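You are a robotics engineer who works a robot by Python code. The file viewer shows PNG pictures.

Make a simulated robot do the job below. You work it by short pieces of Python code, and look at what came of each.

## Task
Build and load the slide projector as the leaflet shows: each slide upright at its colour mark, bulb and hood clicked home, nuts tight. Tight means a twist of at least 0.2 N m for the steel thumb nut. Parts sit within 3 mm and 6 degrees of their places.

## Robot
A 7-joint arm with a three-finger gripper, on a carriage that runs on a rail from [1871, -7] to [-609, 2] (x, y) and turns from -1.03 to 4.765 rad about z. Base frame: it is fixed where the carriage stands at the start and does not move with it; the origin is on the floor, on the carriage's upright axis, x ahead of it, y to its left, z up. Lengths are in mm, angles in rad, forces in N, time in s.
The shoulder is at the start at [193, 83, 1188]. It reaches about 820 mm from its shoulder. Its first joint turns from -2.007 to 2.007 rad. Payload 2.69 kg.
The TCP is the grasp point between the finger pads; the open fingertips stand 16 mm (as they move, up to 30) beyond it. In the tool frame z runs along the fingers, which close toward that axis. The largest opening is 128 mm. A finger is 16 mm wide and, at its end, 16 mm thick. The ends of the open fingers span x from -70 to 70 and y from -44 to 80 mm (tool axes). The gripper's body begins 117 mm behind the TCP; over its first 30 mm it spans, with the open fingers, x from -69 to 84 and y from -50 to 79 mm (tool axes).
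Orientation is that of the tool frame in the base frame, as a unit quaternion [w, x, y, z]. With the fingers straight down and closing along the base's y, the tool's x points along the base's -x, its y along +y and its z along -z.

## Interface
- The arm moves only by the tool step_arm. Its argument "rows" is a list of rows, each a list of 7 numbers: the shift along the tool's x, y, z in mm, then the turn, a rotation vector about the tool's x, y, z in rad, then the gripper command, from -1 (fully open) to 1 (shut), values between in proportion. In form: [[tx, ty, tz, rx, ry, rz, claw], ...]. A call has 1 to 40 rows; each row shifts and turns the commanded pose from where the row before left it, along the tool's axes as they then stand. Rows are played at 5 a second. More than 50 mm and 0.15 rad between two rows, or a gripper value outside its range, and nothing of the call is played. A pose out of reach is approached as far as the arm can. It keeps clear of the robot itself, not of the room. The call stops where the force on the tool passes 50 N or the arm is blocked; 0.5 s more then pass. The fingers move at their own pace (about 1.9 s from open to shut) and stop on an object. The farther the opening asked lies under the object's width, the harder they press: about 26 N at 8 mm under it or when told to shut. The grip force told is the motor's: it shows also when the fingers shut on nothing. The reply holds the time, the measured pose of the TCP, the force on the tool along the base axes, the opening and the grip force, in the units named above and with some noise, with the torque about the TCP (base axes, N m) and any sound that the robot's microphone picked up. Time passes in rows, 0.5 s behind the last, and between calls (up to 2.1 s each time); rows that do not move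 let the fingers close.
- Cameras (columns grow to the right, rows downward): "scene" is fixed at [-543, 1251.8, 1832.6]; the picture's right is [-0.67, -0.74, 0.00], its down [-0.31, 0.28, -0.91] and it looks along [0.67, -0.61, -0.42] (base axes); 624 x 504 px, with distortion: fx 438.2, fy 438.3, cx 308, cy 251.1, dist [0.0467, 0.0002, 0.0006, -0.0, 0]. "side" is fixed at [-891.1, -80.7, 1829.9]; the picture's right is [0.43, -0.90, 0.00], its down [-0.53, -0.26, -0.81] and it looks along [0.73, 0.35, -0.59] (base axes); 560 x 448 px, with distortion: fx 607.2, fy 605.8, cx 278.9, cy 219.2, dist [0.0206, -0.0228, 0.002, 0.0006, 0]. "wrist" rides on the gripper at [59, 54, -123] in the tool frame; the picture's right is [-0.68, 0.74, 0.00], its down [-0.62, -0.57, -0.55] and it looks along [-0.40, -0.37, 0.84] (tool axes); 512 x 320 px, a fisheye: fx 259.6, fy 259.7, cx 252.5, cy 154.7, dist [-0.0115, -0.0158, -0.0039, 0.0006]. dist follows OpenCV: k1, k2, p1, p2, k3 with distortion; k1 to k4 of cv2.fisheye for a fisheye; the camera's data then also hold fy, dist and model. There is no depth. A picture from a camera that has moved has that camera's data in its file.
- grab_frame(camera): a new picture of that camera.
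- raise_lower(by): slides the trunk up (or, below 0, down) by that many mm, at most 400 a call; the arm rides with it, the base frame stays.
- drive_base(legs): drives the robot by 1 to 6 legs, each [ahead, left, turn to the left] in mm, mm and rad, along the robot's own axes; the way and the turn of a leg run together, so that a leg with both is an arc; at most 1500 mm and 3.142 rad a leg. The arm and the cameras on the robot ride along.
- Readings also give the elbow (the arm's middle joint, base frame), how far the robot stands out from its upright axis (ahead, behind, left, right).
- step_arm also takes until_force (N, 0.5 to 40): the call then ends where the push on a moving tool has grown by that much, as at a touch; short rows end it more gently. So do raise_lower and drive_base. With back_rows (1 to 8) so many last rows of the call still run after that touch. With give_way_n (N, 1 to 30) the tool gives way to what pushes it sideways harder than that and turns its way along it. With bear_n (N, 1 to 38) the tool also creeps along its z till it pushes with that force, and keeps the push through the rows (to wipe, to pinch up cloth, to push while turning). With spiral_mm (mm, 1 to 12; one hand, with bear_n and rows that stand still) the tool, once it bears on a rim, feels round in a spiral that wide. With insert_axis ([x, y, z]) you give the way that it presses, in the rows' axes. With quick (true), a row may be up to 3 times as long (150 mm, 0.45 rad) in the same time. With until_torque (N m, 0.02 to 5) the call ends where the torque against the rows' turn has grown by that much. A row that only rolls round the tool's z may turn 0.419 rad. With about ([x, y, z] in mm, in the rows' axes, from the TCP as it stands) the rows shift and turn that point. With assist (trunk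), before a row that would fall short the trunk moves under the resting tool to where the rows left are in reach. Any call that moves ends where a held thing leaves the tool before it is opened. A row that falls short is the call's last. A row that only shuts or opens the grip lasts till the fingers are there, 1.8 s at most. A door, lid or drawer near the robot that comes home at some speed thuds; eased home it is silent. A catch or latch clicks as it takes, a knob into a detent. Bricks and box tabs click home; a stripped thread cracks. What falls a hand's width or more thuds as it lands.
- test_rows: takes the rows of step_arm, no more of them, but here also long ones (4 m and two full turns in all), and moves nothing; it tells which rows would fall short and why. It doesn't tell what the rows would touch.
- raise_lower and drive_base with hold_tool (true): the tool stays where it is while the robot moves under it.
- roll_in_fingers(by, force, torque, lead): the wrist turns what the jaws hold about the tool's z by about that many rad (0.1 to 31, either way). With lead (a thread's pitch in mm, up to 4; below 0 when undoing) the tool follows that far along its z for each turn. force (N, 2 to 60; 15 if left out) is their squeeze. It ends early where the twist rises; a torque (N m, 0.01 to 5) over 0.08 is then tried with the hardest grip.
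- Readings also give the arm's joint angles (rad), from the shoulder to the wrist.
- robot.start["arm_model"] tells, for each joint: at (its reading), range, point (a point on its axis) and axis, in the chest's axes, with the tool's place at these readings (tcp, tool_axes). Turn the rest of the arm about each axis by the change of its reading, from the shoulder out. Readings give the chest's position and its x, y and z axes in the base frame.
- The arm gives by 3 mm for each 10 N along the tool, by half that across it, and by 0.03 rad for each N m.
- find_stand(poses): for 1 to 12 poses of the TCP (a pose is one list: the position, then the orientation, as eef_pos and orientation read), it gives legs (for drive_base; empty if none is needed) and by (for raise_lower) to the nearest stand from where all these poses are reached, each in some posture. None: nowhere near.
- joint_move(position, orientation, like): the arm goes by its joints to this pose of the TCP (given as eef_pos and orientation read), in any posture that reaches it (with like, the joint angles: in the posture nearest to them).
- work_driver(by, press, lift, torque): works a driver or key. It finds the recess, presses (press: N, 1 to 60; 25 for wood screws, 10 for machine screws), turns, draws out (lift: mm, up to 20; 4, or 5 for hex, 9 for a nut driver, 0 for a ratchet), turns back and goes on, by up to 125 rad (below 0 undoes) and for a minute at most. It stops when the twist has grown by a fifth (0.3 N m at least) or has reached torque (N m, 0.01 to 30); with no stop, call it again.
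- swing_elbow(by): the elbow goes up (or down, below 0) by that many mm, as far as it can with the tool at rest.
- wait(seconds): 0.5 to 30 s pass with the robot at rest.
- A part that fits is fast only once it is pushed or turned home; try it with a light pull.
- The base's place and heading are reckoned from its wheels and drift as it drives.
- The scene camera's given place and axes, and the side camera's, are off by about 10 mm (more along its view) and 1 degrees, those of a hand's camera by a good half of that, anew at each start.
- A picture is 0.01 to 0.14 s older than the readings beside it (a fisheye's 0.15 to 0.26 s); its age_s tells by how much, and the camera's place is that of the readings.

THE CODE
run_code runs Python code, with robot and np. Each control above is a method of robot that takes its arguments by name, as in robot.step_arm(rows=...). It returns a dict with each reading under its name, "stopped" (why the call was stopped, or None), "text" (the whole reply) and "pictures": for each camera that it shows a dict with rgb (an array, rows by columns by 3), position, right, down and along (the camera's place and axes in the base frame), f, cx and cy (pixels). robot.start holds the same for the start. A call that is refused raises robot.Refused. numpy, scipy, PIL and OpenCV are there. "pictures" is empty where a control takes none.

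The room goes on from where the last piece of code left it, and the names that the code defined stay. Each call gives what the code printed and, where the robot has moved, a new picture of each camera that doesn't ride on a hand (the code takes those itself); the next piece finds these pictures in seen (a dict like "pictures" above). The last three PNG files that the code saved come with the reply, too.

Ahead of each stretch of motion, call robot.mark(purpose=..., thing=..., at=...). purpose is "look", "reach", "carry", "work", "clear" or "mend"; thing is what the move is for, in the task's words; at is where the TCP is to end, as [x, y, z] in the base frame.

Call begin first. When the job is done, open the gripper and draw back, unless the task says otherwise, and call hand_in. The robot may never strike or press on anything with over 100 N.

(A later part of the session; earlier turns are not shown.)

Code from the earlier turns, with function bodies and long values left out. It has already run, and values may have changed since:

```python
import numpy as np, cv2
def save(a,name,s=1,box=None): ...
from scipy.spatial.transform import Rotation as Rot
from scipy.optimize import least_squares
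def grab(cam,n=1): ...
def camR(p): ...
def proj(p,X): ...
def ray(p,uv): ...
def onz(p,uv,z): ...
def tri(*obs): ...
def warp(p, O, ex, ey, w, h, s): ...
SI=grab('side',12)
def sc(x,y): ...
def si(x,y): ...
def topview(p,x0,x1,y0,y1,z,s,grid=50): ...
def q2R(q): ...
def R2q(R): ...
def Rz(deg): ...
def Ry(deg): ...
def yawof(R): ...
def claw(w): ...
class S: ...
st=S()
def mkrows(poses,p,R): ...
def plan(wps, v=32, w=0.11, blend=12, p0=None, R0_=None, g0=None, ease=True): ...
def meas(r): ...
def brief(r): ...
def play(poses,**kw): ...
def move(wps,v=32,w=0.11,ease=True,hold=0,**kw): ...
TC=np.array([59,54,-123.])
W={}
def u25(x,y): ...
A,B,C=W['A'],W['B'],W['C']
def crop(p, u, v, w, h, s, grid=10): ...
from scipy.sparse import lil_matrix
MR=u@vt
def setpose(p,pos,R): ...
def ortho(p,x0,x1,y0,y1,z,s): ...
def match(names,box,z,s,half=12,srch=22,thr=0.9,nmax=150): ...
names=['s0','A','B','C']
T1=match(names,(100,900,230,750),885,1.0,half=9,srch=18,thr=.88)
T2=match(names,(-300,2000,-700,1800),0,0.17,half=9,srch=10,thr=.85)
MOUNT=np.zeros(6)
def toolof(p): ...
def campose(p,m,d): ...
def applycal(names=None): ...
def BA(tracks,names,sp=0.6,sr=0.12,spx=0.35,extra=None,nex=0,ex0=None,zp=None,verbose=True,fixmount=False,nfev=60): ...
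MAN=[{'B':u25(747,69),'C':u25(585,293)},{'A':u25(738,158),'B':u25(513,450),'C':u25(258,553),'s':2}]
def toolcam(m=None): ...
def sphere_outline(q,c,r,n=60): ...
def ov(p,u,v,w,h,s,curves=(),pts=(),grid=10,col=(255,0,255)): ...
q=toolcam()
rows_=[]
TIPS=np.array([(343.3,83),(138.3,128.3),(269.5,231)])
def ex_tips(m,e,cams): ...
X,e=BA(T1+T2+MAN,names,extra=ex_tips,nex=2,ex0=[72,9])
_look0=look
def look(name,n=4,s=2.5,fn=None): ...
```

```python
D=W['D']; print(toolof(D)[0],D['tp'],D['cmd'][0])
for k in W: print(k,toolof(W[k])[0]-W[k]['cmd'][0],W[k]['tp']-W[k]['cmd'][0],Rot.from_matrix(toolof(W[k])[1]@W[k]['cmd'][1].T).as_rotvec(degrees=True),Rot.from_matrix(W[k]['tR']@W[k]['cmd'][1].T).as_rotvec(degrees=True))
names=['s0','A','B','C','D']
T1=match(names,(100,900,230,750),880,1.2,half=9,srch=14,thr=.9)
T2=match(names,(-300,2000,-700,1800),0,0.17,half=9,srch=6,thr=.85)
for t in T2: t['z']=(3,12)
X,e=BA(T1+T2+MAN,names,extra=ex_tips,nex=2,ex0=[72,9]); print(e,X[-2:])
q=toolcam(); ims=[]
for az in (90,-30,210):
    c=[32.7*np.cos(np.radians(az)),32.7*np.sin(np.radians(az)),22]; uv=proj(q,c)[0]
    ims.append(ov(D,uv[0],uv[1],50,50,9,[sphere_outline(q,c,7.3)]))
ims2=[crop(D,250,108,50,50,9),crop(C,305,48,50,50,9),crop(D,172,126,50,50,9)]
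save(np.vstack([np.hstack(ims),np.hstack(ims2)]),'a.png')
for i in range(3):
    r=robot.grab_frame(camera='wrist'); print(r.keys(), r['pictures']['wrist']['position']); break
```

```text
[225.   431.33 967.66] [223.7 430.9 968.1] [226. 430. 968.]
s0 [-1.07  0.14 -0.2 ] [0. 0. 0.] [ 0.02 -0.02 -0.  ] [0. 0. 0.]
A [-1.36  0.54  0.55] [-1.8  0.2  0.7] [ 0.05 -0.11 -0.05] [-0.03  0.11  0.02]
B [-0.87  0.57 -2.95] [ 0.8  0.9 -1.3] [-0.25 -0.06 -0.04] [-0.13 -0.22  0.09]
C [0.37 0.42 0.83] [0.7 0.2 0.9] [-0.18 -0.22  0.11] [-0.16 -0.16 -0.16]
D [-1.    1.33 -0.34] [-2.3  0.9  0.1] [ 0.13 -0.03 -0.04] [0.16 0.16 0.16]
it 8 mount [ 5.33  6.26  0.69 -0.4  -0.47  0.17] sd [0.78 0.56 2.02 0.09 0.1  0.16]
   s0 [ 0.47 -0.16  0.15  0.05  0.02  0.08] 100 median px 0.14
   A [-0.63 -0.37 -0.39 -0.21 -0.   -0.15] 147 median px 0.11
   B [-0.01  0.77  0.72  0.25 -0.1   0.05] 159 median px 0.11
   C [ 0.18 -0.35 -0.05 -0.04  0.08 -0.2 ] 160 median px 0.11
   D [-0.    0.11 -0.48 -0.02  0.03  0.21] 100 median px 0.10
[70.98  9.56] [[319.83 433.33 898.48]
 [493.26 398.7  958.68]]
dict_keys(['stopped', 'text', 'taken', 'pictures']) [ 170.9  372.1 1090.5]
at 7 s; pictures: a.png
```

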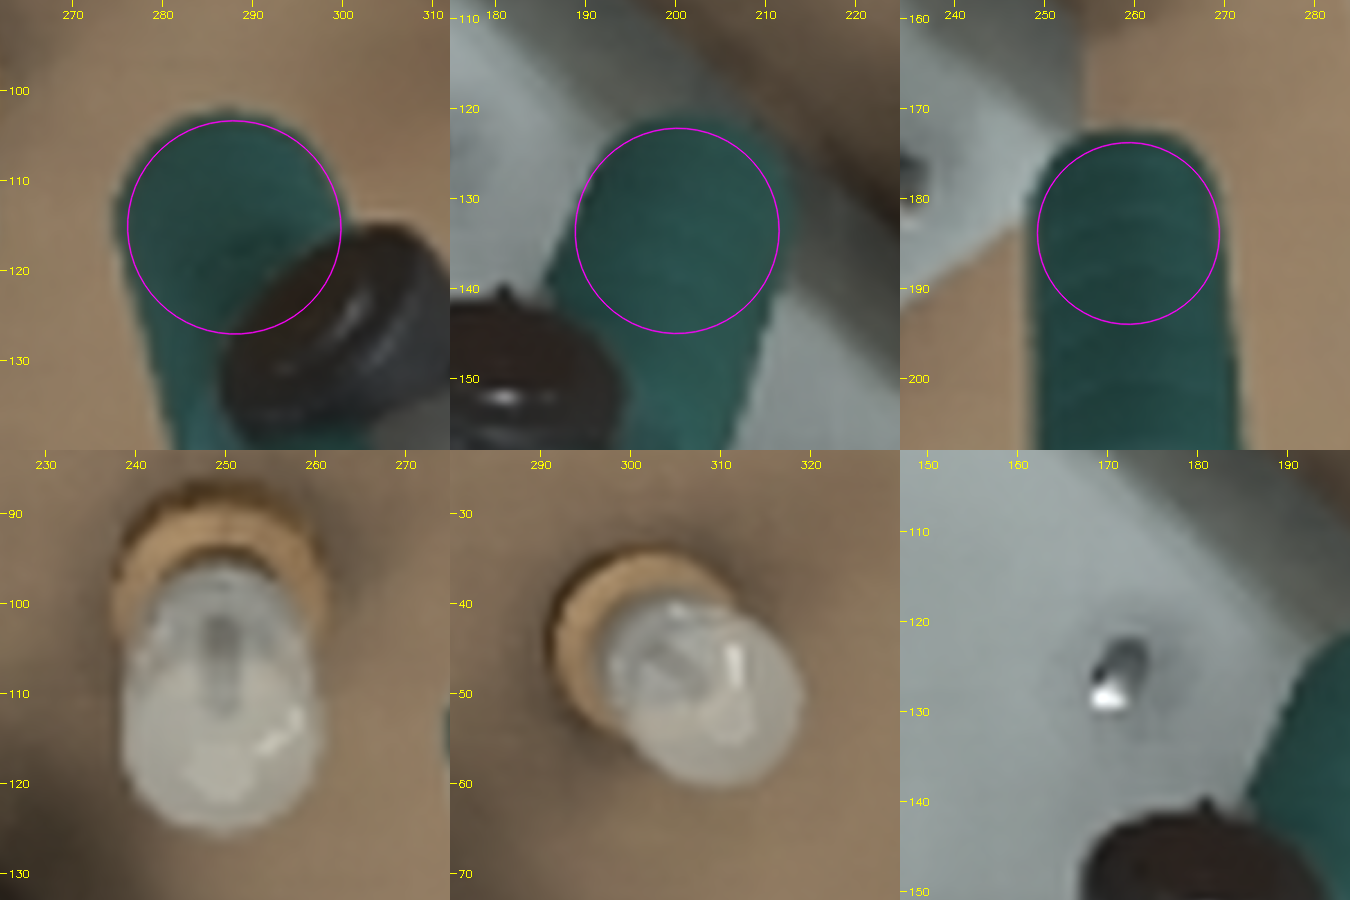

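```python
Xb,e=tri((D,(249.6,114.6)),(C,(309.6,50.5))); print('bulb dome',Xb,e,'r',11/260*np.linalg.norm(Xb-D['position']))
print('ring',tri((D,(249.3,100)),(C,(302.5,45))))
print('socket',tri((B,(298.4,27.3)),(C,(233.7,117.3))))
print('arrow tip',tri((D,u25(221,294)),(C,u25(355,137))))
print('red mark',tri((B,(269.5,81.0)),(C,(191,151.5))))
print('cradle',tri((D,u25(869,240)),(C,u25(958,121))))
z=880
save(np.hstack([topview(k,260,440,370,500,z,4,10) for k in (B,C)]),'a.png')
save(np.hstack([topview(k,180,360,290,500,z,4,10) for k in (C,D)]),'b.png')
```

```text
bulb dome [223.5  430.7  899.42] [array([0.1, 0.1]), array([-0.1, -0.1])] r 8.834310141965172
ring (array([223.85, 430.81, 866.3 ]), [array([0.1, 0.1]), array([-0.1, -0.1])])
socket (array([319.83, 433.33, 898.48]), [array([0., 0.]), array([-0., -0.])])
arrow tip (array([339.82, 324.25, 889.1 ]), [array([-0.2, -0.2]), array([0.2, 0.2])])
red mark (array([389.74, 432.96, 885.33]), [array([0.6, 0.1]), array([-0.5, -0.3])])
cradle (array([150.24, 492.57, 858.66]), [array([-0.4, -0.3]), array([0.3, 0.3])])
at 7 s; pictures: a.png, b.png
```

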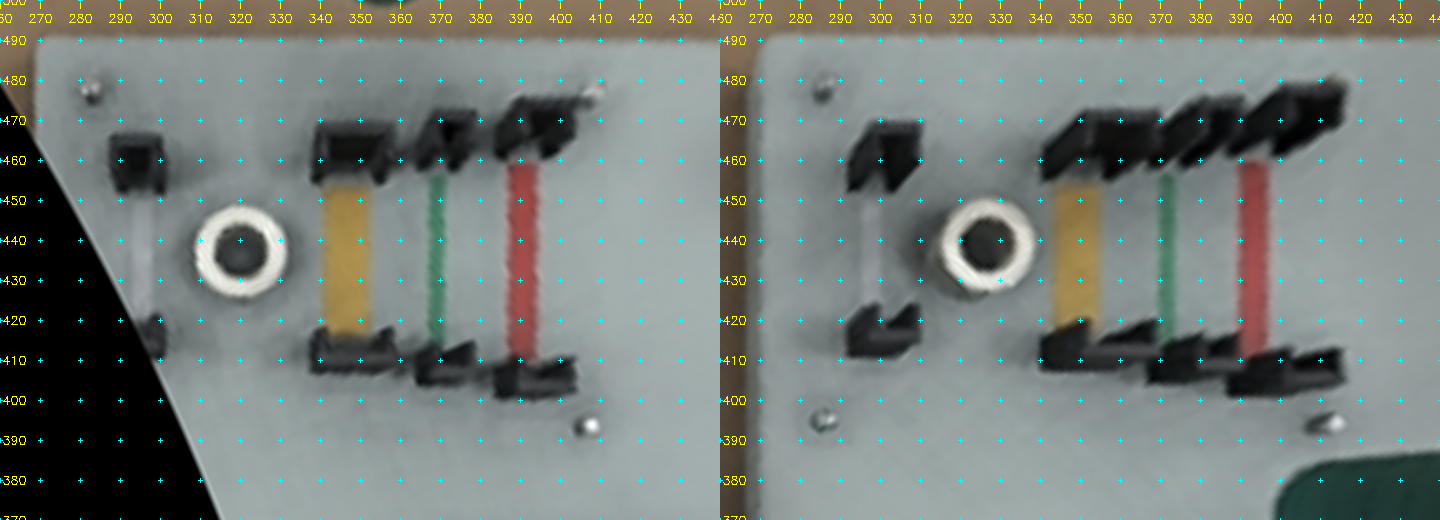

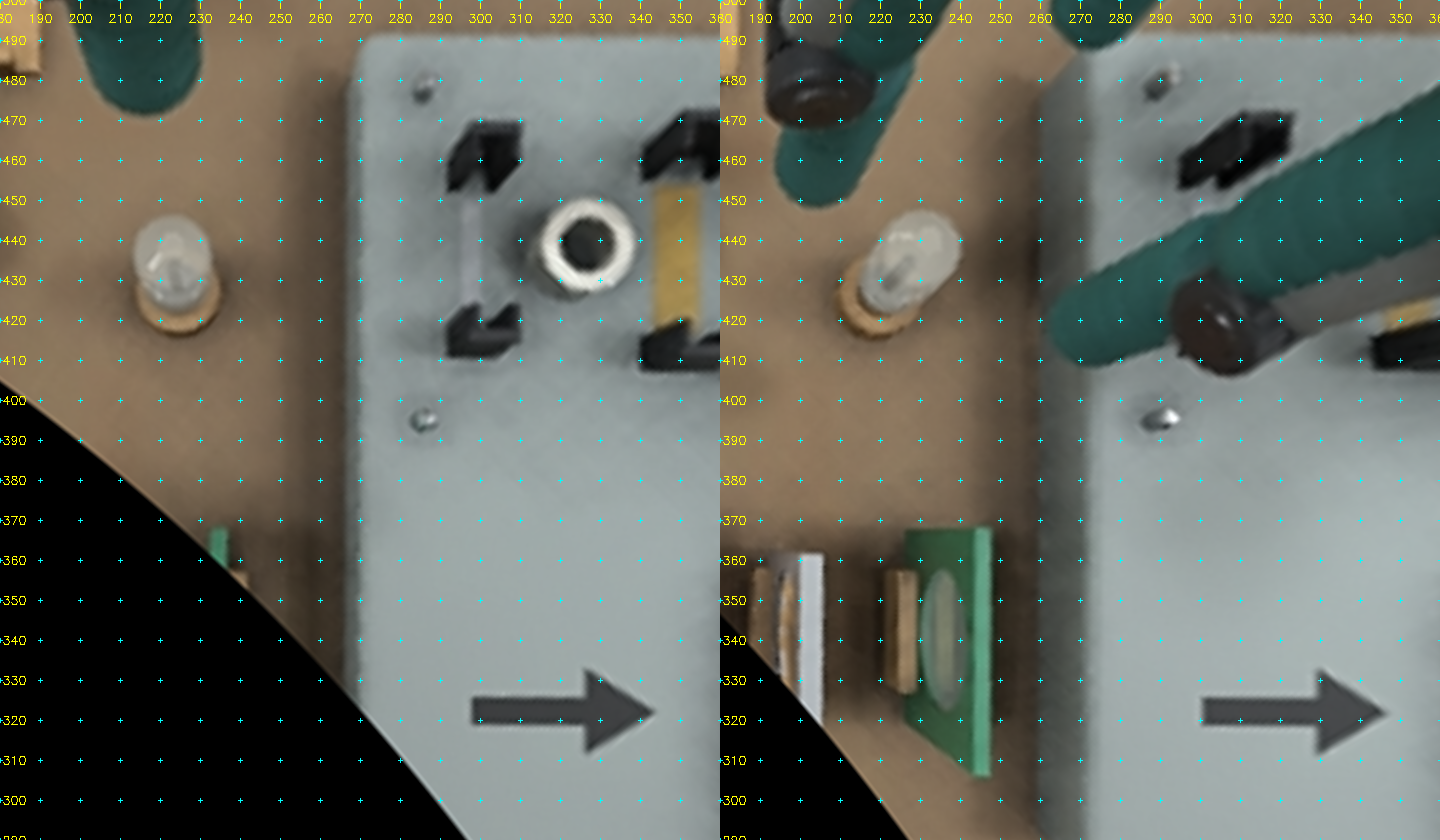

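```python
def patch(p,X,half,s):
    t=np.arange(-half,half+1)/s; ii,jj=np.meshgrid(t,t)
    uv=proj(p,np.stack([X[0]+ii.ravel(),X[1]-jj.ravel(),np.full(ii.size,X[2])],1)).astype(np.float32).reshape(ii.shape+(2,))
    return cv2.GaussianBlur(cv2.remap(p['f32'],uv[...,0],uv[...,1],cv2.INTER_CUBIC),(0,0),0.8),uv
def fmask(p):
    if 'fm' not in p:
        f=p['f32']; fm=((f[...,1]>f[...,0]*1.35+3)&(f[...,2]>f[...,0]*1.25)&(f[...,1]>f[...,2]*0.93)&(f[...,2]>f[...,1]*0.78)).astype(np.uint8)
        fm=cv2.dilate(cv2.morphologyEx(fm,cv2.MORPH_OPEN,np.ones((5,5))),np.ones((5,5)))
        yy,xx=np.mgrid[:320,:512]; fm[np.hypot(xx-p['cx'],yy-p['cy'])>248]=1; fm[:2]=1;fm[-2:]=1;fm[:,:2]=1;fm[:,-2:]=1
        p['fm']=fm
    return p['fm']
def clean(p,uv):
    return cv2.remap(fmask(p),uv[...,0],uv[...,1],cv2.INTER_NEAREST,borderMode=cv2.BORDER_CONSTANT,borderValue=1).max()==0
def findlm(p,ref,X,half=9,srch=7,s=1.3,thr=.9):
    T,uv=patch(ref,X,half,s)
    if not clean(ref,uv) or T.std((0,1)).max()<3: return None
    I,uv=patch(p,X,half+srch,s); m=cv2.matchTemplate(I,T,cv2.TM_CCOEFF_NORMED); j,i=np.unravel_index(m.argmax(),m.shape)
    if m[j,i]<thr or j in(0,2*srch) or i in(0,2*srch) or not clean(p,uv[j:j+2*half+1,i:i+2*half+1]): return None
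    Hs=np.array([[m[j,i+1]-2*m[j,i]+m[j,i-1],(m[j+1,i+1]+m[j-1,i-1]-m[j+1,i-1]-m[j-1,i+1])/4],[0,m[j+1,i]-2*m[j,i]+m[j-1,i]]]);Hs[1,0]=Hs[0,1]
    if np.linalg.eigvalsh(-Hs)[0]<0.003: return None
    d=-np.linalg.solve(Hs,[(m[j,i+1]-m[j,i-1])/2,(m[j+1,i]-m[j-1,i])/2])
    if abs(d).max()>1: return None
    return proj(p,[X[0]+(i-srch+d[0])/s,X[1]-(j-srch+d[1])/s,X[2]])[0],m[j,i]
def mkmap(tracks,names):
    L=[]
    for t in tracks:
        ks=[k for k in t if k in names]
        if len(ks)<2: continue
        X,e=tri(*[(W[k],t[k]) for k in ks]); vs=np.array([ray(W[k],t[k])[0] for k in ks])
        if 'z' in t and t['z'][0]<100:
            if np.abs(e).max()<0.6 and abs(X[2])<60: L.append((X,ks,0.17))
        elif np.abs(e).max()<0.45 and (vs@vs.T).min()<np.cos(np.radians(9)) and 845<X[2]<965: L.append((X,ks,1.3))
    return L
def locate(name,L=None,verbose=True,sp=1.0,sr=0.15):
    p=W[name]; L=MAP if L is None else L
    for it in range(2):
        Xs=[];us=[]
        for X,ks,s in L:
            u=proj(p,X)[0]
            if not(5<u[0]<507 and 5<u[1]<315): continue
            v=X-p['position']; v/=np.linalg.norm(v)
            k=max([k for k in ks if k!=name],key=lambda k:v@(X-W[k]['position'])/np.linalg.norm(X-W[k]['position']))
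            f=findlm(p,W[k],X,s=s)
            if f: Xs.append(X);us.append(f[0])
        if len(Xs)<3: print('locate: too few',len(Xs)); return toolpose(name)
        Xs=np.array(Xs);us=np.array(us); q=dict(p)
        def f(d):
            setpose(q,*campose(p,MOUNT,d)); e=(proj(q,Xs)-us)/0.35; n2=(e**2).sum(1,keepdims=True)+1e-12
            return np.concatenate([(e*np.sqrt(np.log1p(n2/2)*2/n2)).ravel(),d/np.array([sp]*3+[sr]*3)])
        o=least_squares(f,p.get('d',np.zeros(6)),diff_step=None,x_scale=[1,1,1,.2,.2,.2]); p['d']=o.x; applycal([name])
    e=np.linalg.norm(proj(p,Xs)-us,axis=1); t,R=toolpose(name)
    if verbose: print('locate',name,len(Xs),'med px %.2f'%np.median(e),'d',o.x,'sd',np.sqrt(np.diag(np.linalg.inv(o.jac.T@o.jac)))[:3],'\n   TCP',t,'-cmd',t-p['cmd'][0],'rot-cmd',Rot.from_matrix(R@p['cmd'][1].T).as_rotvec(degrees=True))
    return t,R
def toolpose(name):
    p=W[name]; t,Rt=toolof(p); d=p.get('d',np.zeros(6)); return t+d[:3],Rot.from_rotvec(d[3:],degrees=True).as_matrix()@Rt
MAP=mkmap(T1+T2,names); print(len(MAP))
r=move([([224.3,430.2,925],None,claw(38),20),([224.3,430.2,910],None,claw(38),10)])
p=look('E',fn='a.png'); locate('E')
```

```text
194
t 9.1 p [222.4 430.3 910.9] err [-1.9  0.1  0.9] yaw 90.0 rerr(deg) [-0.16  0.16  0.  ] F [-0.6, 0.0, -0.2] T [0.0, 0.01, 0.01] w 37.5 gf 0.0 | stopped: None
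   >> joints allow a turn about the tool's z of: [3.665, -2.793]
locate E 51 med px 0.17 d [ 0.46  0.3   0.01 -0.09 -0.04  0.17] sd [0.15 0.13 0.16] 
   TCP [221.96 430.49 909.37] -cmd [-2.34  0.29 -0.63] rot-cmd [-0.21  0.07  0.12]
at 9 s; pictures: scene, side, a.png
```

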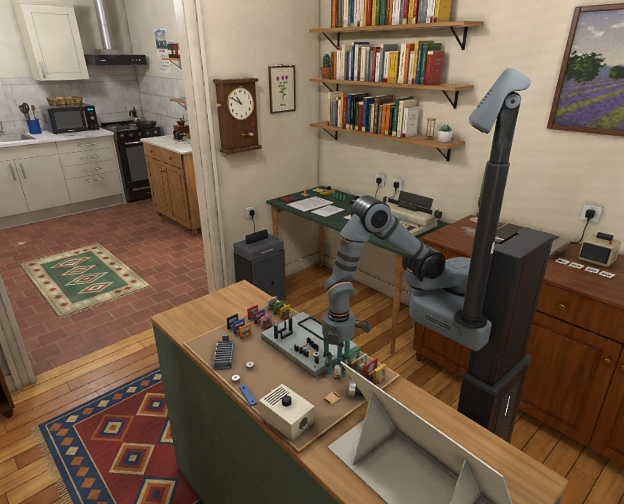

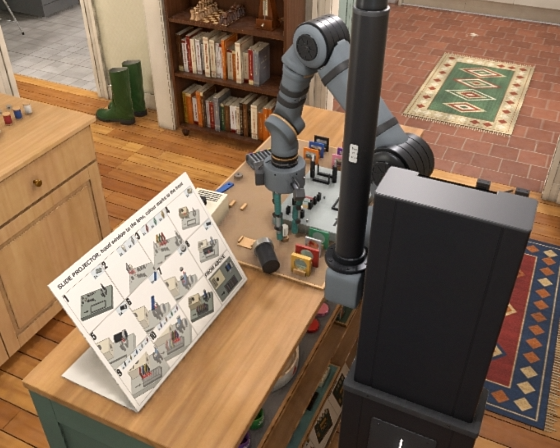

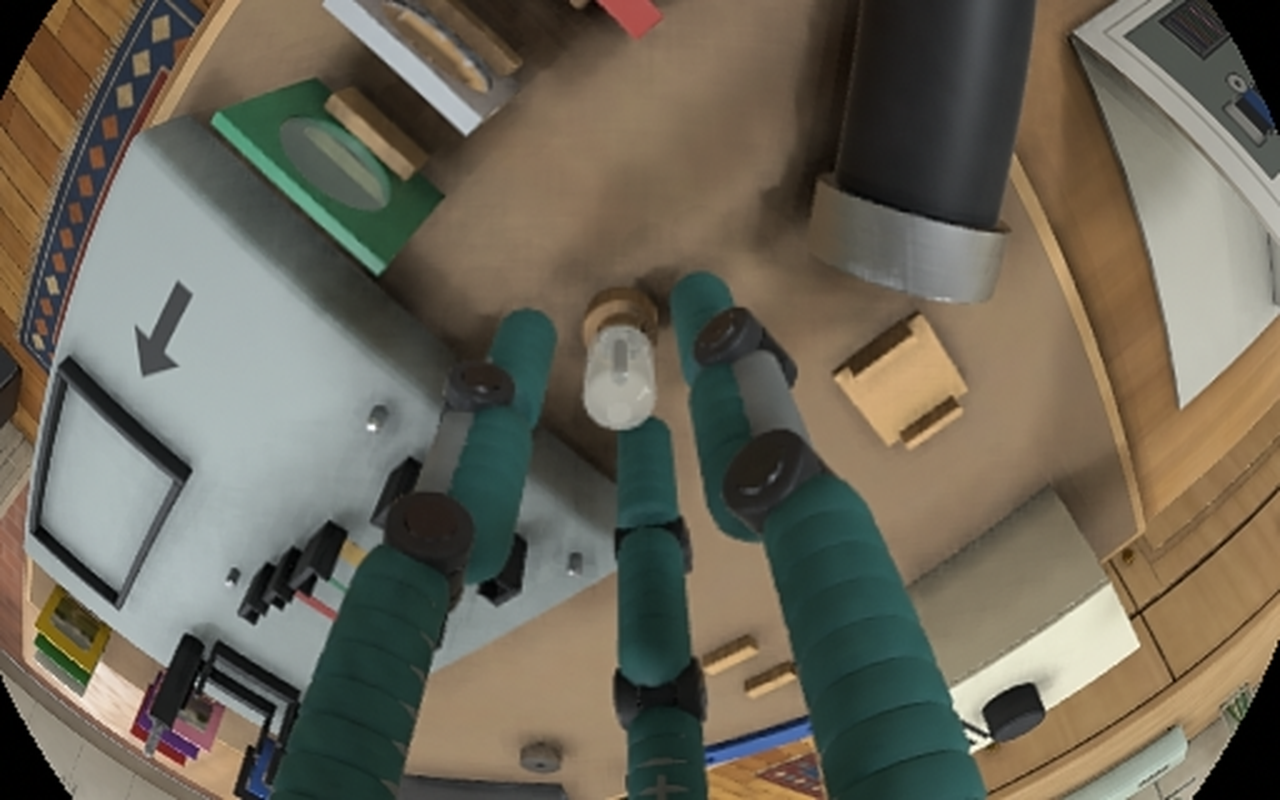

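```python
def grip(w,dp=(0,0,0),n=3):
    P_=st.p+np.array(dp,float); ps=[(P_,st.R,claw(w))]*n
    return play(ps)
r=grip(10,(1.6,0.3,0))
p=look('F',fn='a.png'); locate('F')
```

```text
t 10.2 p [222.6 430.6 910.9] err [-3.3  0.1  0.9] yaw 90.0 rerr(deg) [-0.16  0.16  0.  ] F [-0.8, 0.5, 0.0] T [-0.01, 0.0, 0.01] w 17.3 gf 21.7 | stopped: None
   >> mean force: [0.01, -0.25, 0.17]
   >> joints allow a turn about the tool's z of: [3.665, -2.793]
locate F 49 med px 0.19 d [-0.04  1.63  0.63  0.06  0.    0.17] sd [0.19 0.13 0.18] 
   TCP [222.56 431.17 909.52] -cmd [-3.34  0.67 -0.48] rot-cmd [-0.18  0.07  0.12]
at 10 s; pictures: scene, side, a.png
```

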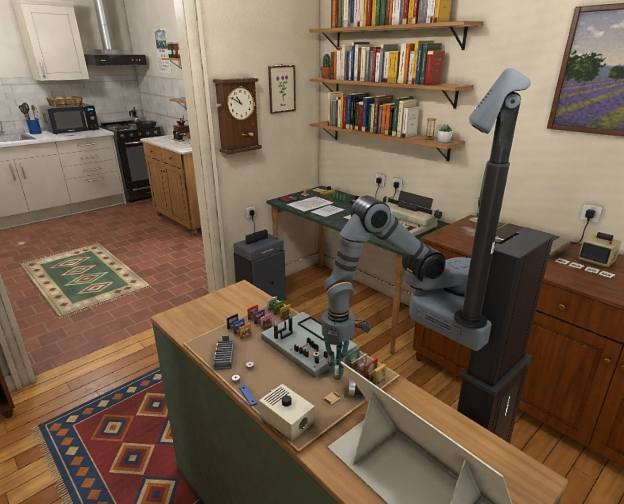

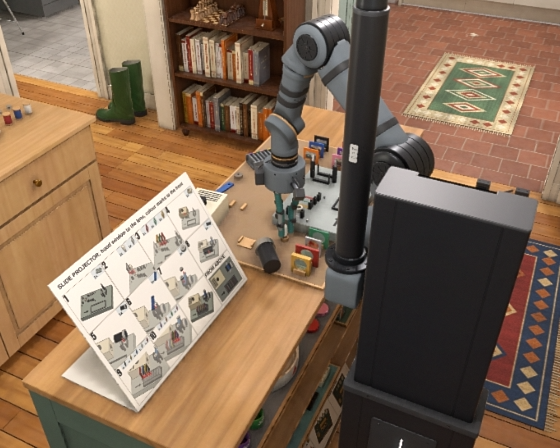

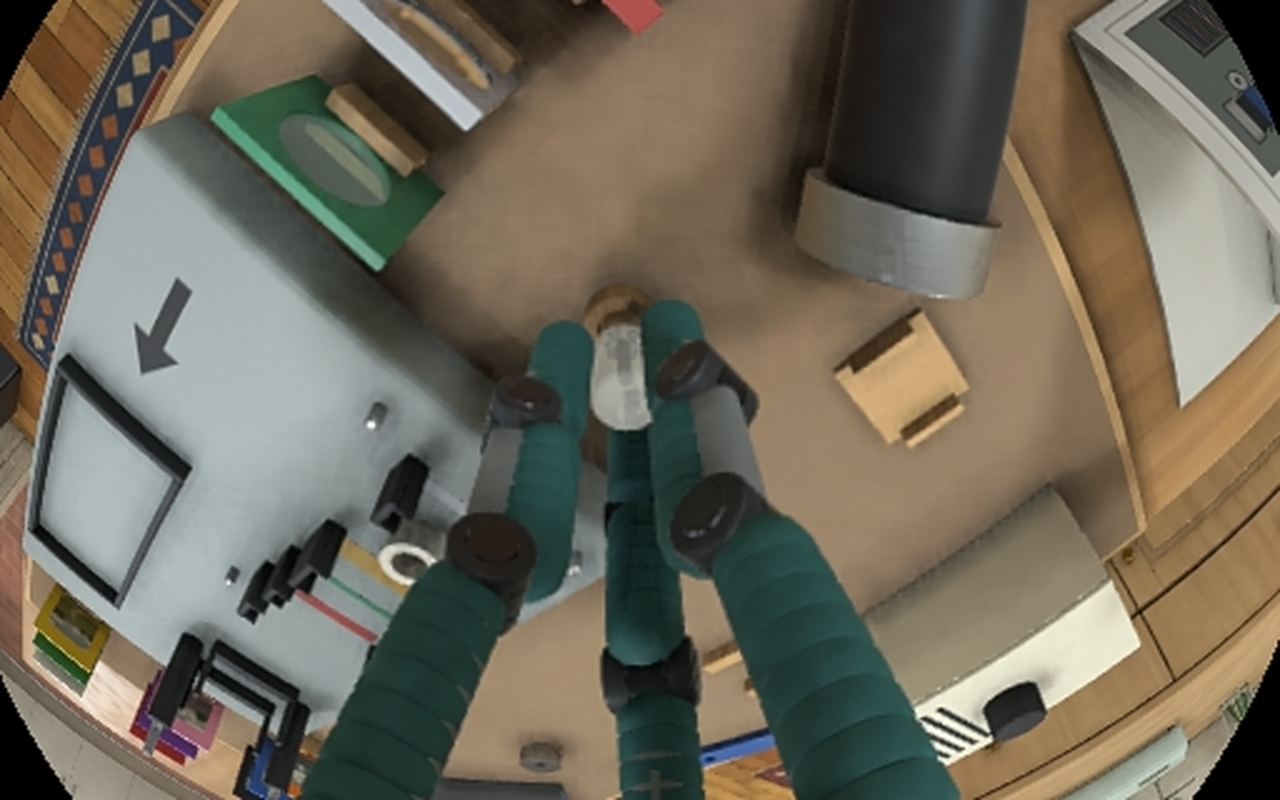

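```python
save(np.hstack([topview(W[k],70,220,340,500,880,2.4,20) for k in 'CDEF']),'a.png')
S1=grab('side',4)
save(np.hstack([crop(SI,272,255,80,70,8),crop(S1,272,255,80,70,8)]),'b.png')
```

```text
at 10 s; pictures: a.png, b.png
```

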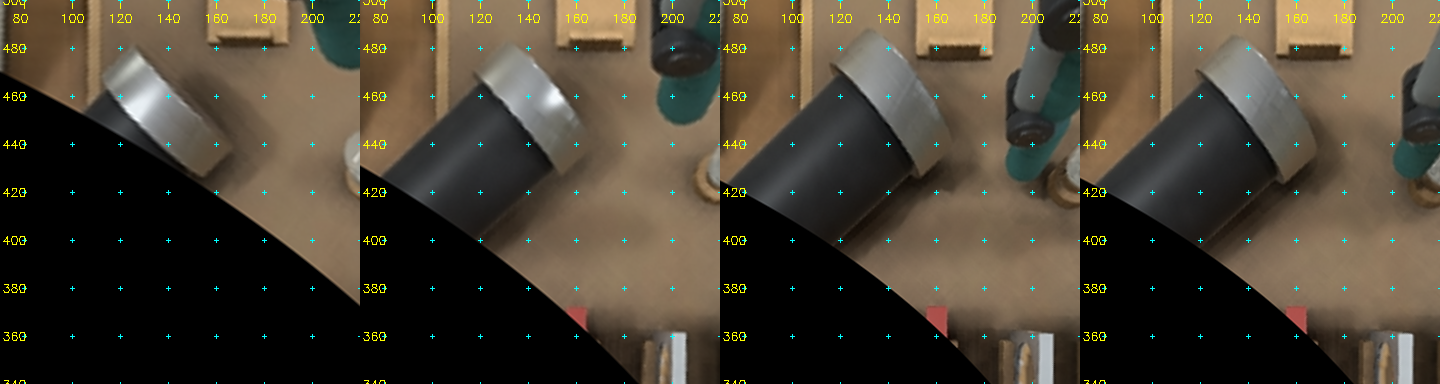

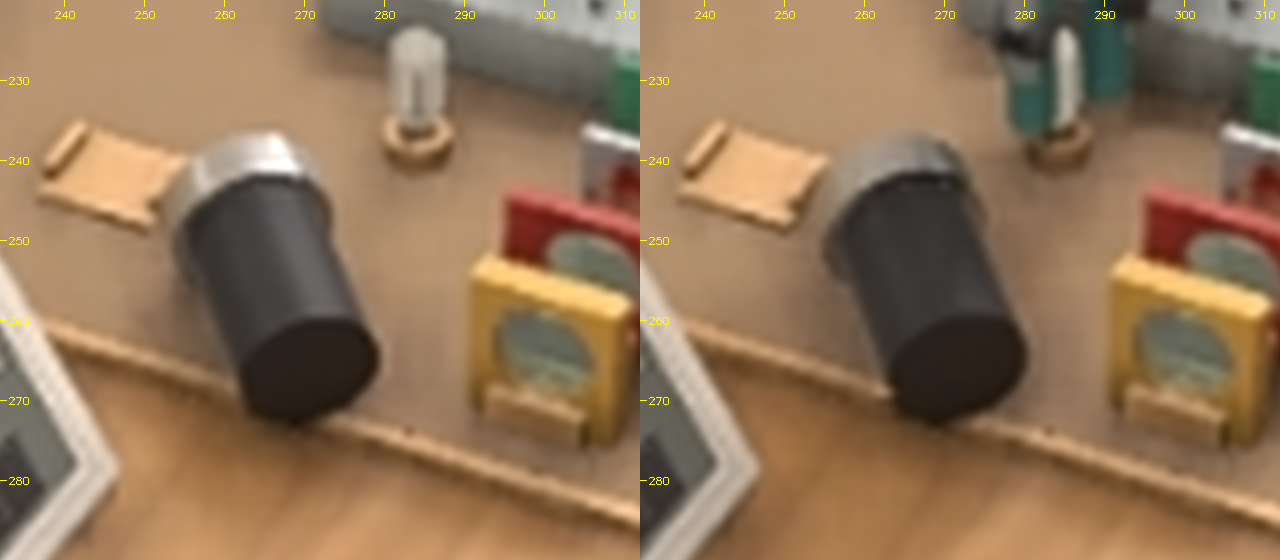

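```python
robot.mark(purpose='carry',thing='bulb',at=[319.8,433.3,940])
r=move([([225,430.5,935],None,None,16),([232,431,975],None,None),([320.5,432.8,978],None,None),([320.5,432.8,959],None,None,14)])
p=look('G',fn='a.png'); t,R=locate('G')
def circ(c,r,n=60,ax=(0,0,1)):
    ax=np.array(ax,float); ax/=np.linalg.norm(ax); a=np.cross(ax,[1,0,0] if abs(ax[0])<.9 else [0,1,0]); a/=np.linalg.norm(a); b=np.cross(ax,a)
    t=np.linspace(0,2*np.pi,n); return np.array(c,float)+r*(np.outer(np.cos(t),a)+np.outer(np.sin(t),b))
SOCK=np.array([319.8,433.3,898.5])
cur=[proj(p,circ(SOCK,11)),proj(p,circ(SOCK,6)),proj(p,circ(t+R@[0,0,52],5.5)),sphere_outline(p,t+R@[0,0,10],8.8)]
save(np.hstack([ov(p,248,140,70,90,10,cur),crop(p,248,140,70,90,10)]),'b.png')
```

```text
t 12.6 p [318.2 432.  960.3] err [-2.3 -0.8  1.3] yaw 90.0 rerr(deg) [0. 0. 0.] F [-0.5, 0.5, -0.1] T [-0.03, 0.04, 0.01] w 17.3 gf 22.2 | stopped: None
   >> joints allow a turn about the tool's z of: [4.014, -2.443]
locate G 86 med px 0.14 d [-0.4   1.01  0.15 -0.06  0.03  0.18] sd [0.09 0.08 0.12] 
   TCP [317.89 432.99 959.68] -cmd [-2.61  0.19  0.68] rot-cmd [-0.11  0.04  0.16]
at 13 s; pictures: scene, side, a.png, b.png
```

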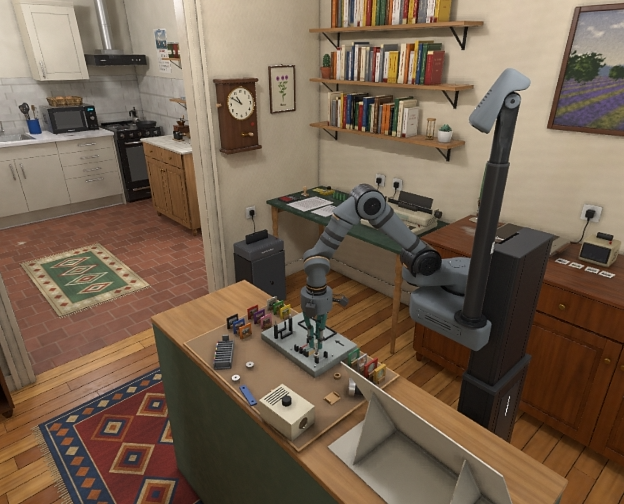

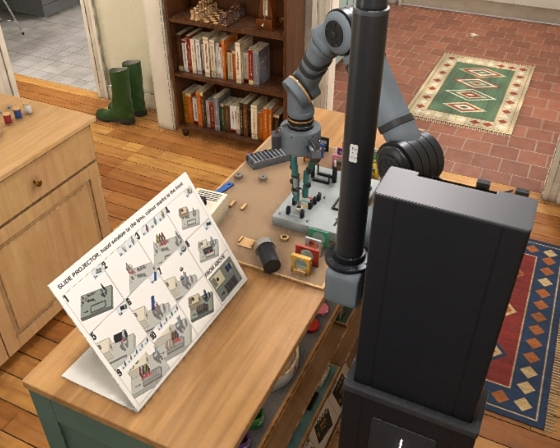

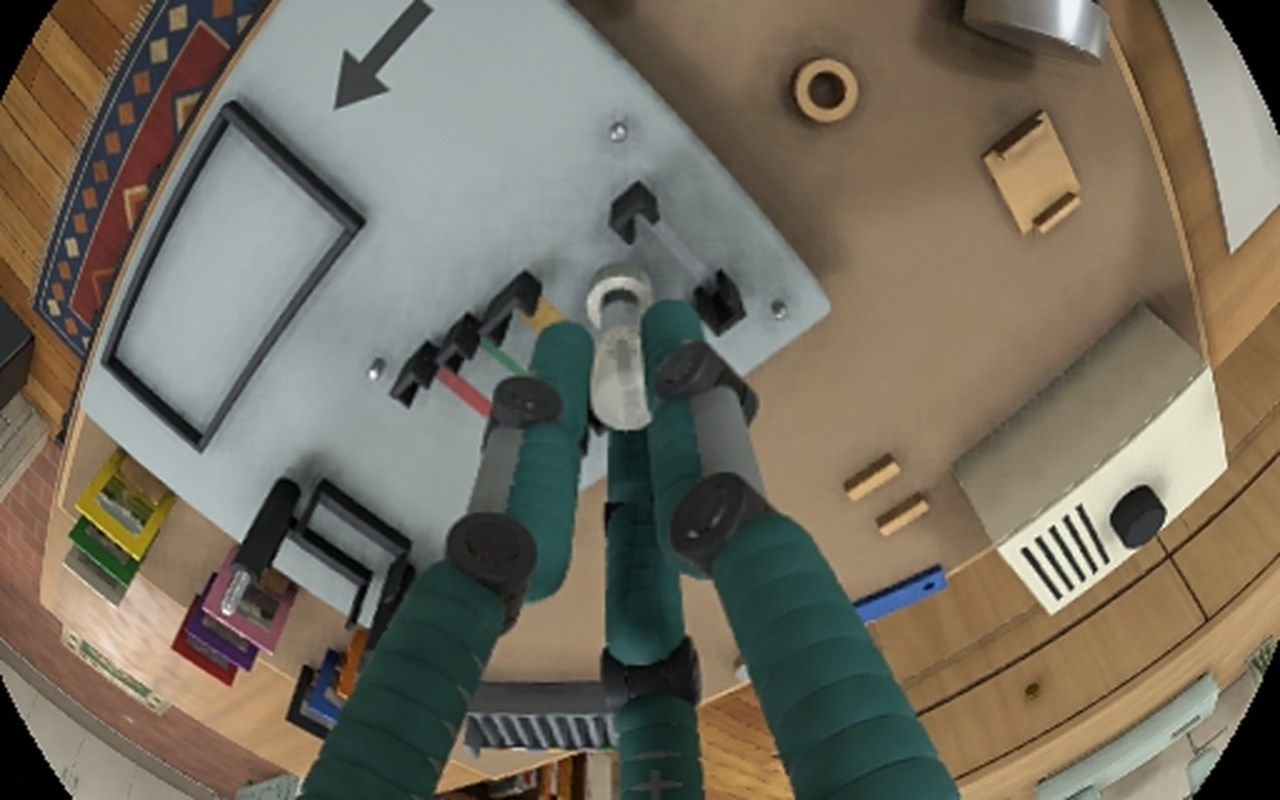

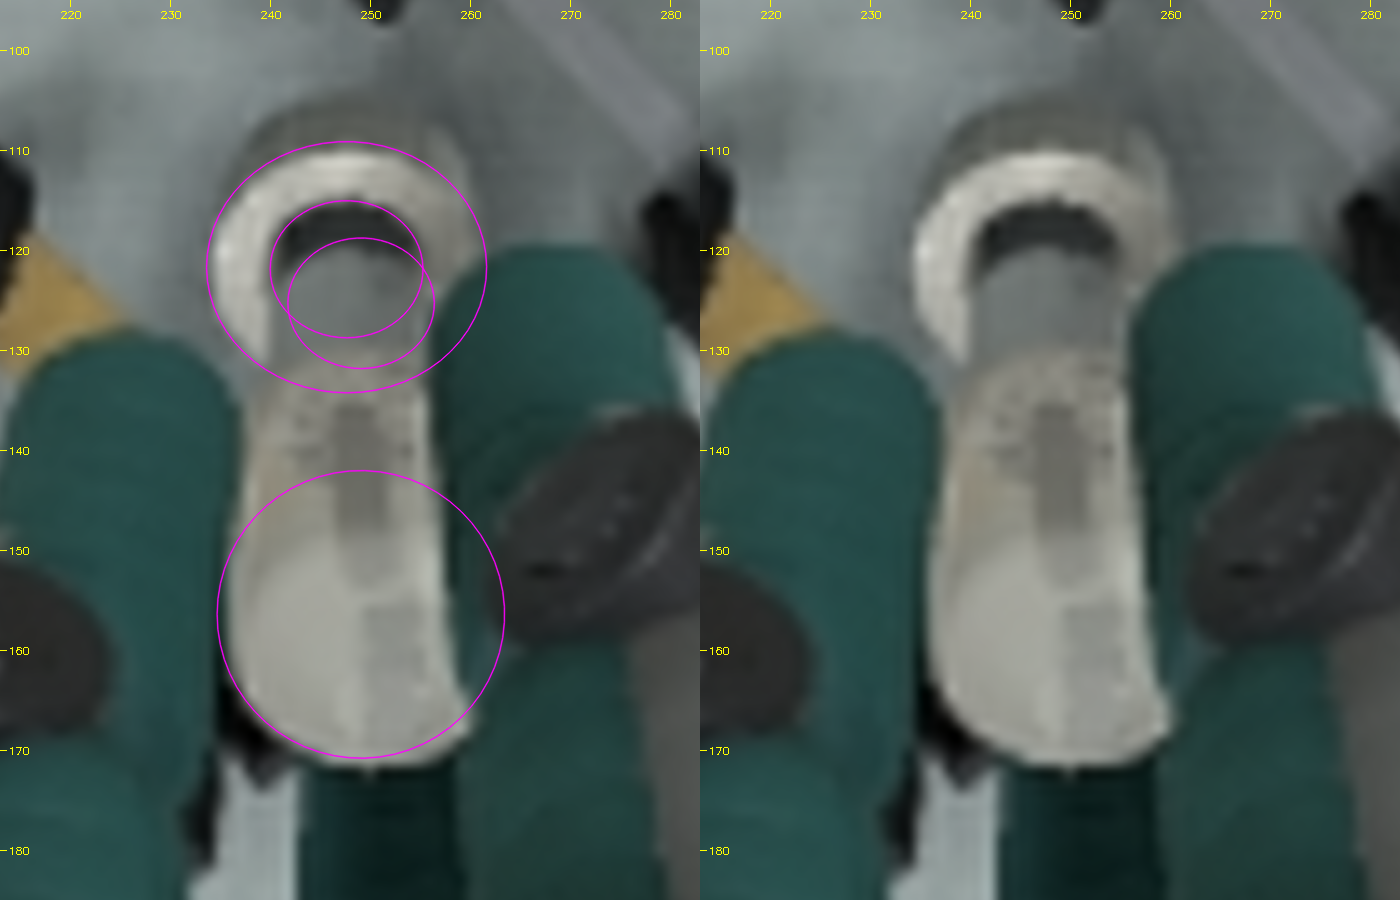

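```python
def down(dz,step=3,dp=(0,0,0),first=1,**kw):
    P0=st.p.copy(); n=int(np.ceil(abs(dz)/step)); dp=np.array(dp,float)
    ps=[(P0+dp*min(1,(i+1)/first)+[0,0,-dz*(i+1)/n],st.R,st.g) for i in range(n)]
    return play(ps,**kw)
r=down(22,2.5,(1.3,0.5,0),until_force=6)
p=look('H',fn='a.png'); t,R=locate('H')
save(crop(p,248,140,70,90,10),'b.png')
```

```text
t 15.1 p [317.5 431.9 940.3] err [-4.3 -1.4  3.3] yaw 90.0 rerr(deg) [-0.16  0.16  0.  ] F [-1.4, -2.1, -0.6] T [0.03, 0.11, -0.01] w 17.3 gf 21.8 | stopped: stopped in row 9: the force on the tool changed by as much as was asked; the commanded pose now lies on the row's line, as far along as the tool got
   >> joints allow a turn about the tool's z of: [3.84, -2.443]
   >> heard: snap
   >> stopped in row 9: the force on the tool changed by as much as was asked; the commanded pose now lies on the row's line, as far along as the tool got
locate H 76 med px 0.22 d [-0.32  1.18 -0.71 -0.07 -0.06  0.24] sd [0.09 0.08 0.11] 
   TCP [318.79 432.85 939.41] -cmd [ 1.29  0.95 -0.89] rot-cmd [0.07 0.06 0.13]
at 15 s; pictures: scene, side, a.png, b.png
```

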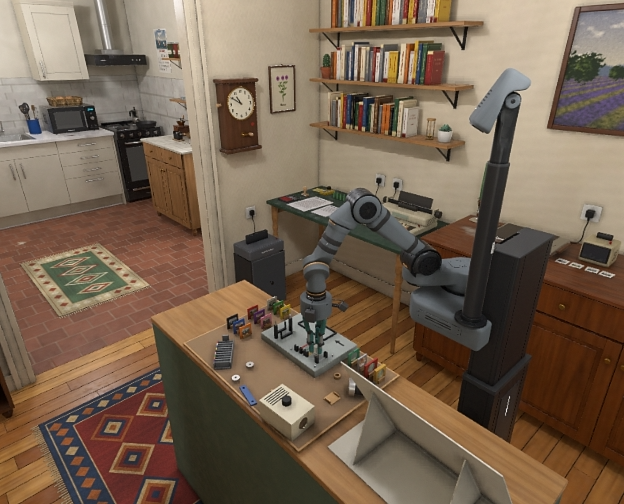

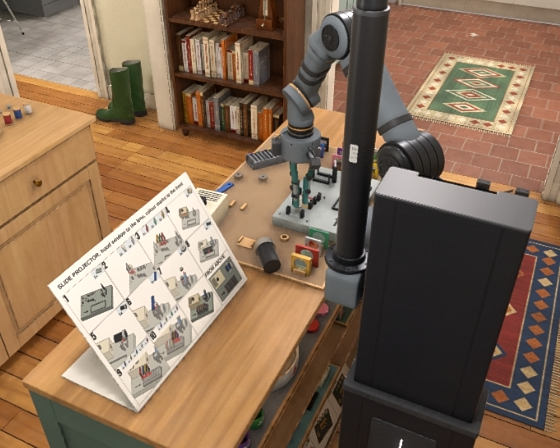

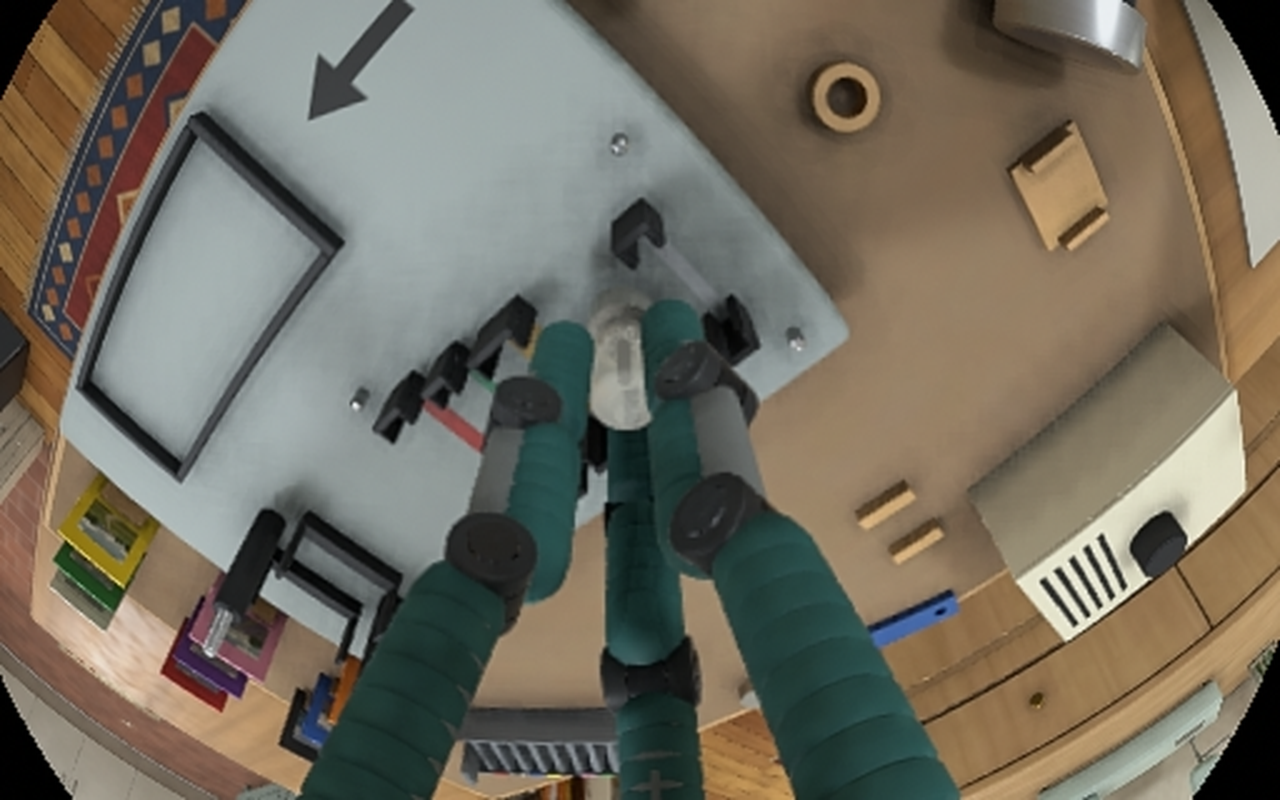

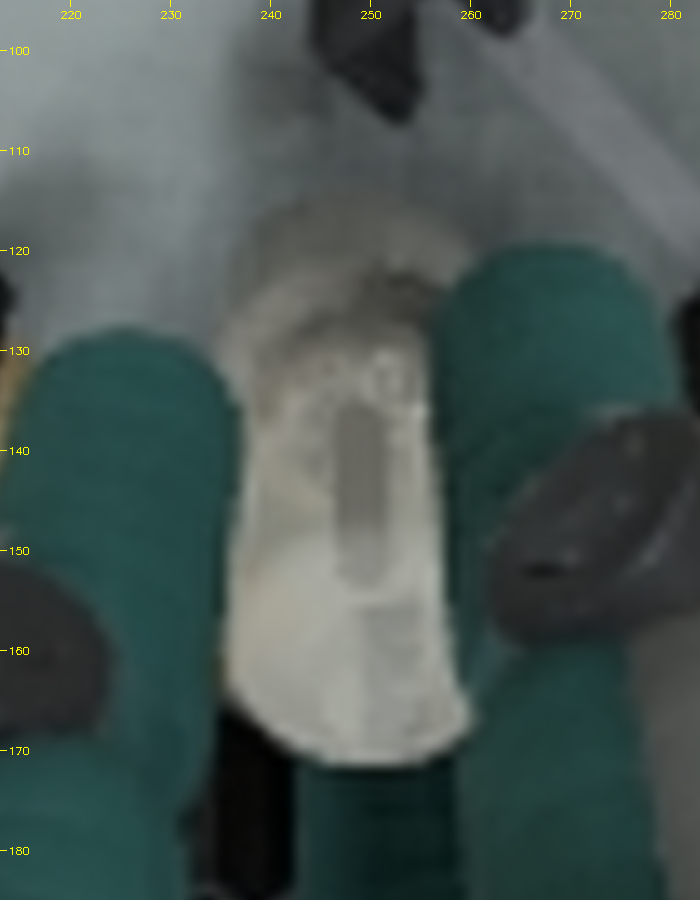

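```python
st.p,st.R=np.array([318.8,432.85,939.4]),Ry(90)
robot.mark(purpose='work',thing='bulb',at=[318.8,432.9,940])
r=down(-3,1,until_force=3)
print(r['text'])
```

```text
t 16.1 p [317.6 431.9 940.3] err [-1.2  -0.95 -2.1 ] yaw 90.0 rerr(deg) [-0.08  0.41  0.  ] F [-2.3, -2.8, -0.4] T [0.02, 0.04, 0.0] w 17.3 gf 22.0 | stopped: stopped in row 2: the force on the tool changed by as much as was asked; the commanded pose now lies on the row's line, as far along as the tool got
   >> joints allow a turn about the tool's z of: [3.84, -2.443]
   >> stopped in row 2: the force on the tool changed by as much as was asked; the commanded pose now lies on the row's line, as far along as the tool got
time: 16.1
eef_pos: [317.6, 431.9, 940.3]
orientation: [-0.003, -0.707, 0.707, 0.002]
force: [-2.3, -2.8, -0.4]
ft_torque: [0.02, 0.04, 0.0]
grip_width: 17.3
grip_force: 22.0
joint angles: [-0.92, -0.157, 0.682, 1.962, -0.14, 0.583, -0.649]
elbow: [250.4, 306.2, 1411.9]
joints allow a turn about the tool's z of: [3.84, -2.443]
trunk travel left (down, up): [-825.0, 165.0]
robot x, y, heading: [0.1, 0.6, 0.003]
stands out: [2082.0, 819.0, 502.0, 219.0]
chest position: [0.4, -0.7, 1207.9]
chest axes: [[1.0, 0.0, 0.0003], [0.0, 1.0, 0.0002], [-0.0003, -0.0002, 1.0]]
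stopped in row 2: the force on the tool changed by as much as was asked; the commanded pose now lies on the row's line, as far along as the tool got
at 16 s; pictures: scene, side
```

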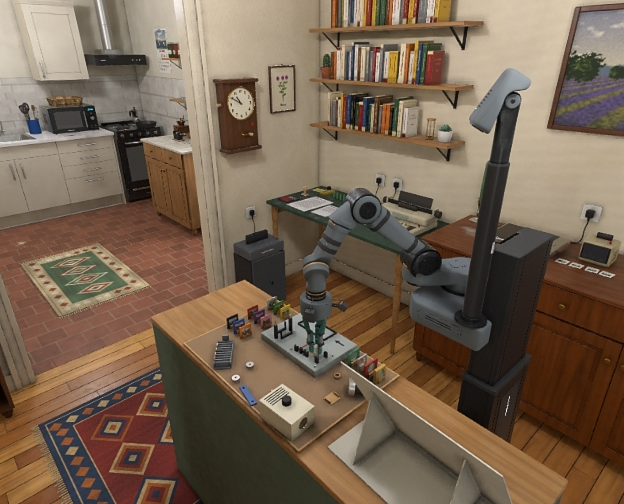

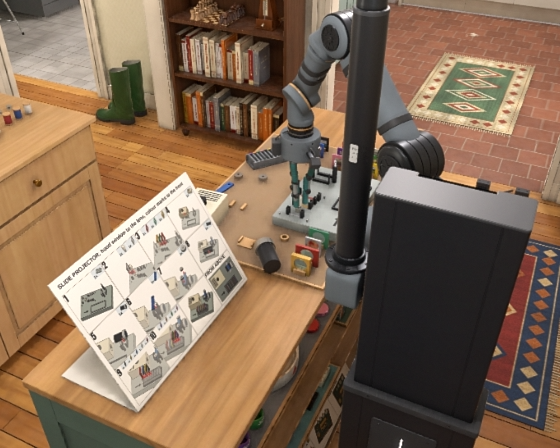

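```python
names=['s0','A','B','C','D','E','G','H']
def notmoving(T):
    out=[]
    for t in T:
        ks=[k for k in t if k in W]; X=onz(W[ks[0]],t[ks[0]],880)[0]
        if 60<X[0]<175 and 380<X[1]<490: continue
        if np.hypot(X[0]-226,X[1]-434)<22 or np.hypot(X[0]-325,X[1]-438)<22: continue
        out.append(t)
    return out
T1=notmoving(match(names,(100,900,230,750),880,1.3,half=9,srch=14,thr=.92))
T2=match(names,(-300,2000,-700,1800),0,0.17,half=9,srch=6,thr=.88)
for t in T2: t['z']=(3,12)
TIPS2=np.array([(287.3,114.8),(200.6,133),(259.2,183.6)])
def ex_tips2(m,e,cams):
    q=toolcam(m); az=np.radians([90,-30,210])
    c=np.stack([e[2]*np.cos(az),e[2]*np.sin(az),np.full(3,e[3])],1)
    return np.concatenate([ex_tips(m,e,cams),((proj(q,c)-TIPS2)/0.5).ravel(),[(e[2]-32.75)/0.7,(e[3]-22.5)/1.5]])
X,e=BA(T1+T2+MAN,names,extra=ex_tips2,nex=4,ex0=[72,9,32.7,22]); print(e,X[-2:])
MAP=mkmap(T1+T2,names); print(len(MAP)); locate('F')
def box(x0,x1,y0,y1,z0,z1):
    c=lambda z:[[x0,y0,z],[x1,y0,z],[x1,y1,z],[x0,y1,z],[x0,y0,z]]
    return [np.array(c(z0),float),np.array(c(z1),float)]+[np.array([[x,y,z0],[x,y,z1]],float) for x in(x0,x1) for y in(y0,y1)]
def dens(c,n=8):
    c=np.asarray(c,float); return np.concatenate([np.linspace(a,b,n) for a,b in zip(c[:-1],c[1:])])
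def show(k,X,w,h,s,curves=(),pts=(),grid=10):
    p=W[k] if isinstance(k,str) else k; u=proj(p,X)[0]
    return ov(p,u[0],u[1],w,h,s,[proj(p,dens(c)) for c in curves],[proj(p,x)[0] for x in pts],grid)
E=W['E'];F=W['F'];G=W['G'];Hh=W['H']
print('green top corners',tri((D,u25(322,70)),(E,u25(211,121))),tri((D,u25(449,187)),(E,u25(379,276))))
print('mirror corner',tri((D,u25(520,86)),(E,u25(467,134))))
print('red corner',tri((D,u25(639,21)),(E,u25(641,38))))
print('arrow',tri((D,u25(221,294)),(C,u25(355,137)),(E,u25(143,378)),(G,u25(334,109)),(Hh,u25(309,120))))
save(np.hstack([topview(k,280,410,395,475,887,5.5,10) for k in (B,C)]),'a.png')
save(np.hstack([topview(k,280,410,395,475,907,5.5,10) for k in (B,C)]),'b.png')
save(np.vstack([np.hstack([topview(k,280,410,395,475,z,5.5,10) for k in (G,Hh)]) for z in (887,907)]),'c.png')
```

```text
it 10 mount [ 4.47  5.83  1.8  -0.39 -0.39  0.22] sd [0.61 0.45 1.45 0.07 0.08 0.13]
   s0 [ 0.57 -0.23  0.11  0.01  0.01  0.03] 101 median px 0.13
   A [-0.52 -0.44 -0.35 -0.22 -0.01 -0.21] 142 median px 0.10
   B [-0.09  0.43  0.9   0.28 -0.1  -0.03] 166 median px 0.11
   C [ 0.21 -0.72 -0.06  0.01  0.09 -0.29] 209 median px 0.11
   D [ 0.04 -0.17 -0.38  0.01  0.06  0.15] 157 median px 0.11
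   E [ 0.53 -0.06  0.04 -0.06 -0.01  0.1 ] 83 median px 0.11
   G [-0.4   0.53  0.22 -0.01  0.04  0.09] 231 median px 0.07
   H [-0.34  0.67 -0.56 -0.03 -0.03  0.15] 200 median px 0.09
[70.39  9.56 32.31 22.5 ] [[320.46 433.57 897.01]
 [494.28 398.54 957.09]]
215
locate F 70 med px 0.14 d [0.08 1.19 0.51 0.05 0.03 0.13] sd [0.11 0.09 0.12] 
   TCP [222.69 430.74 909.41] -cmd [-3.21  0.24 -0.59] rot-cmd [-0.19  0.1   0.08]
green top corners (array([234.7 , 315.29, 909.52]), [array([0. , 0.2]), array([-0.1, -0.2])]) (array([234.85, 368.44, 910.3 ]), [array([-0., -0.]), array([0., 0.])])
mirror corner (array([199.89, 362.62, 907.49]), [array([-0.2, -0.2]), array([0.3, 0.3])])
red corner (array([163.79, 372.5 , 893.11]), [array([0.5, 0. ]), array([-0.6, -0. ])])
arrow (array([340.38, 324.02, 887.06]), [array([-0. , -0.6]), array([ 0.1, -0. ]), array([-0.4,  0.1]), array([0.4, 0.4]), array([-0. ,  0.4])])
at 16 s; pictures: a.png, b.png, c.png
```

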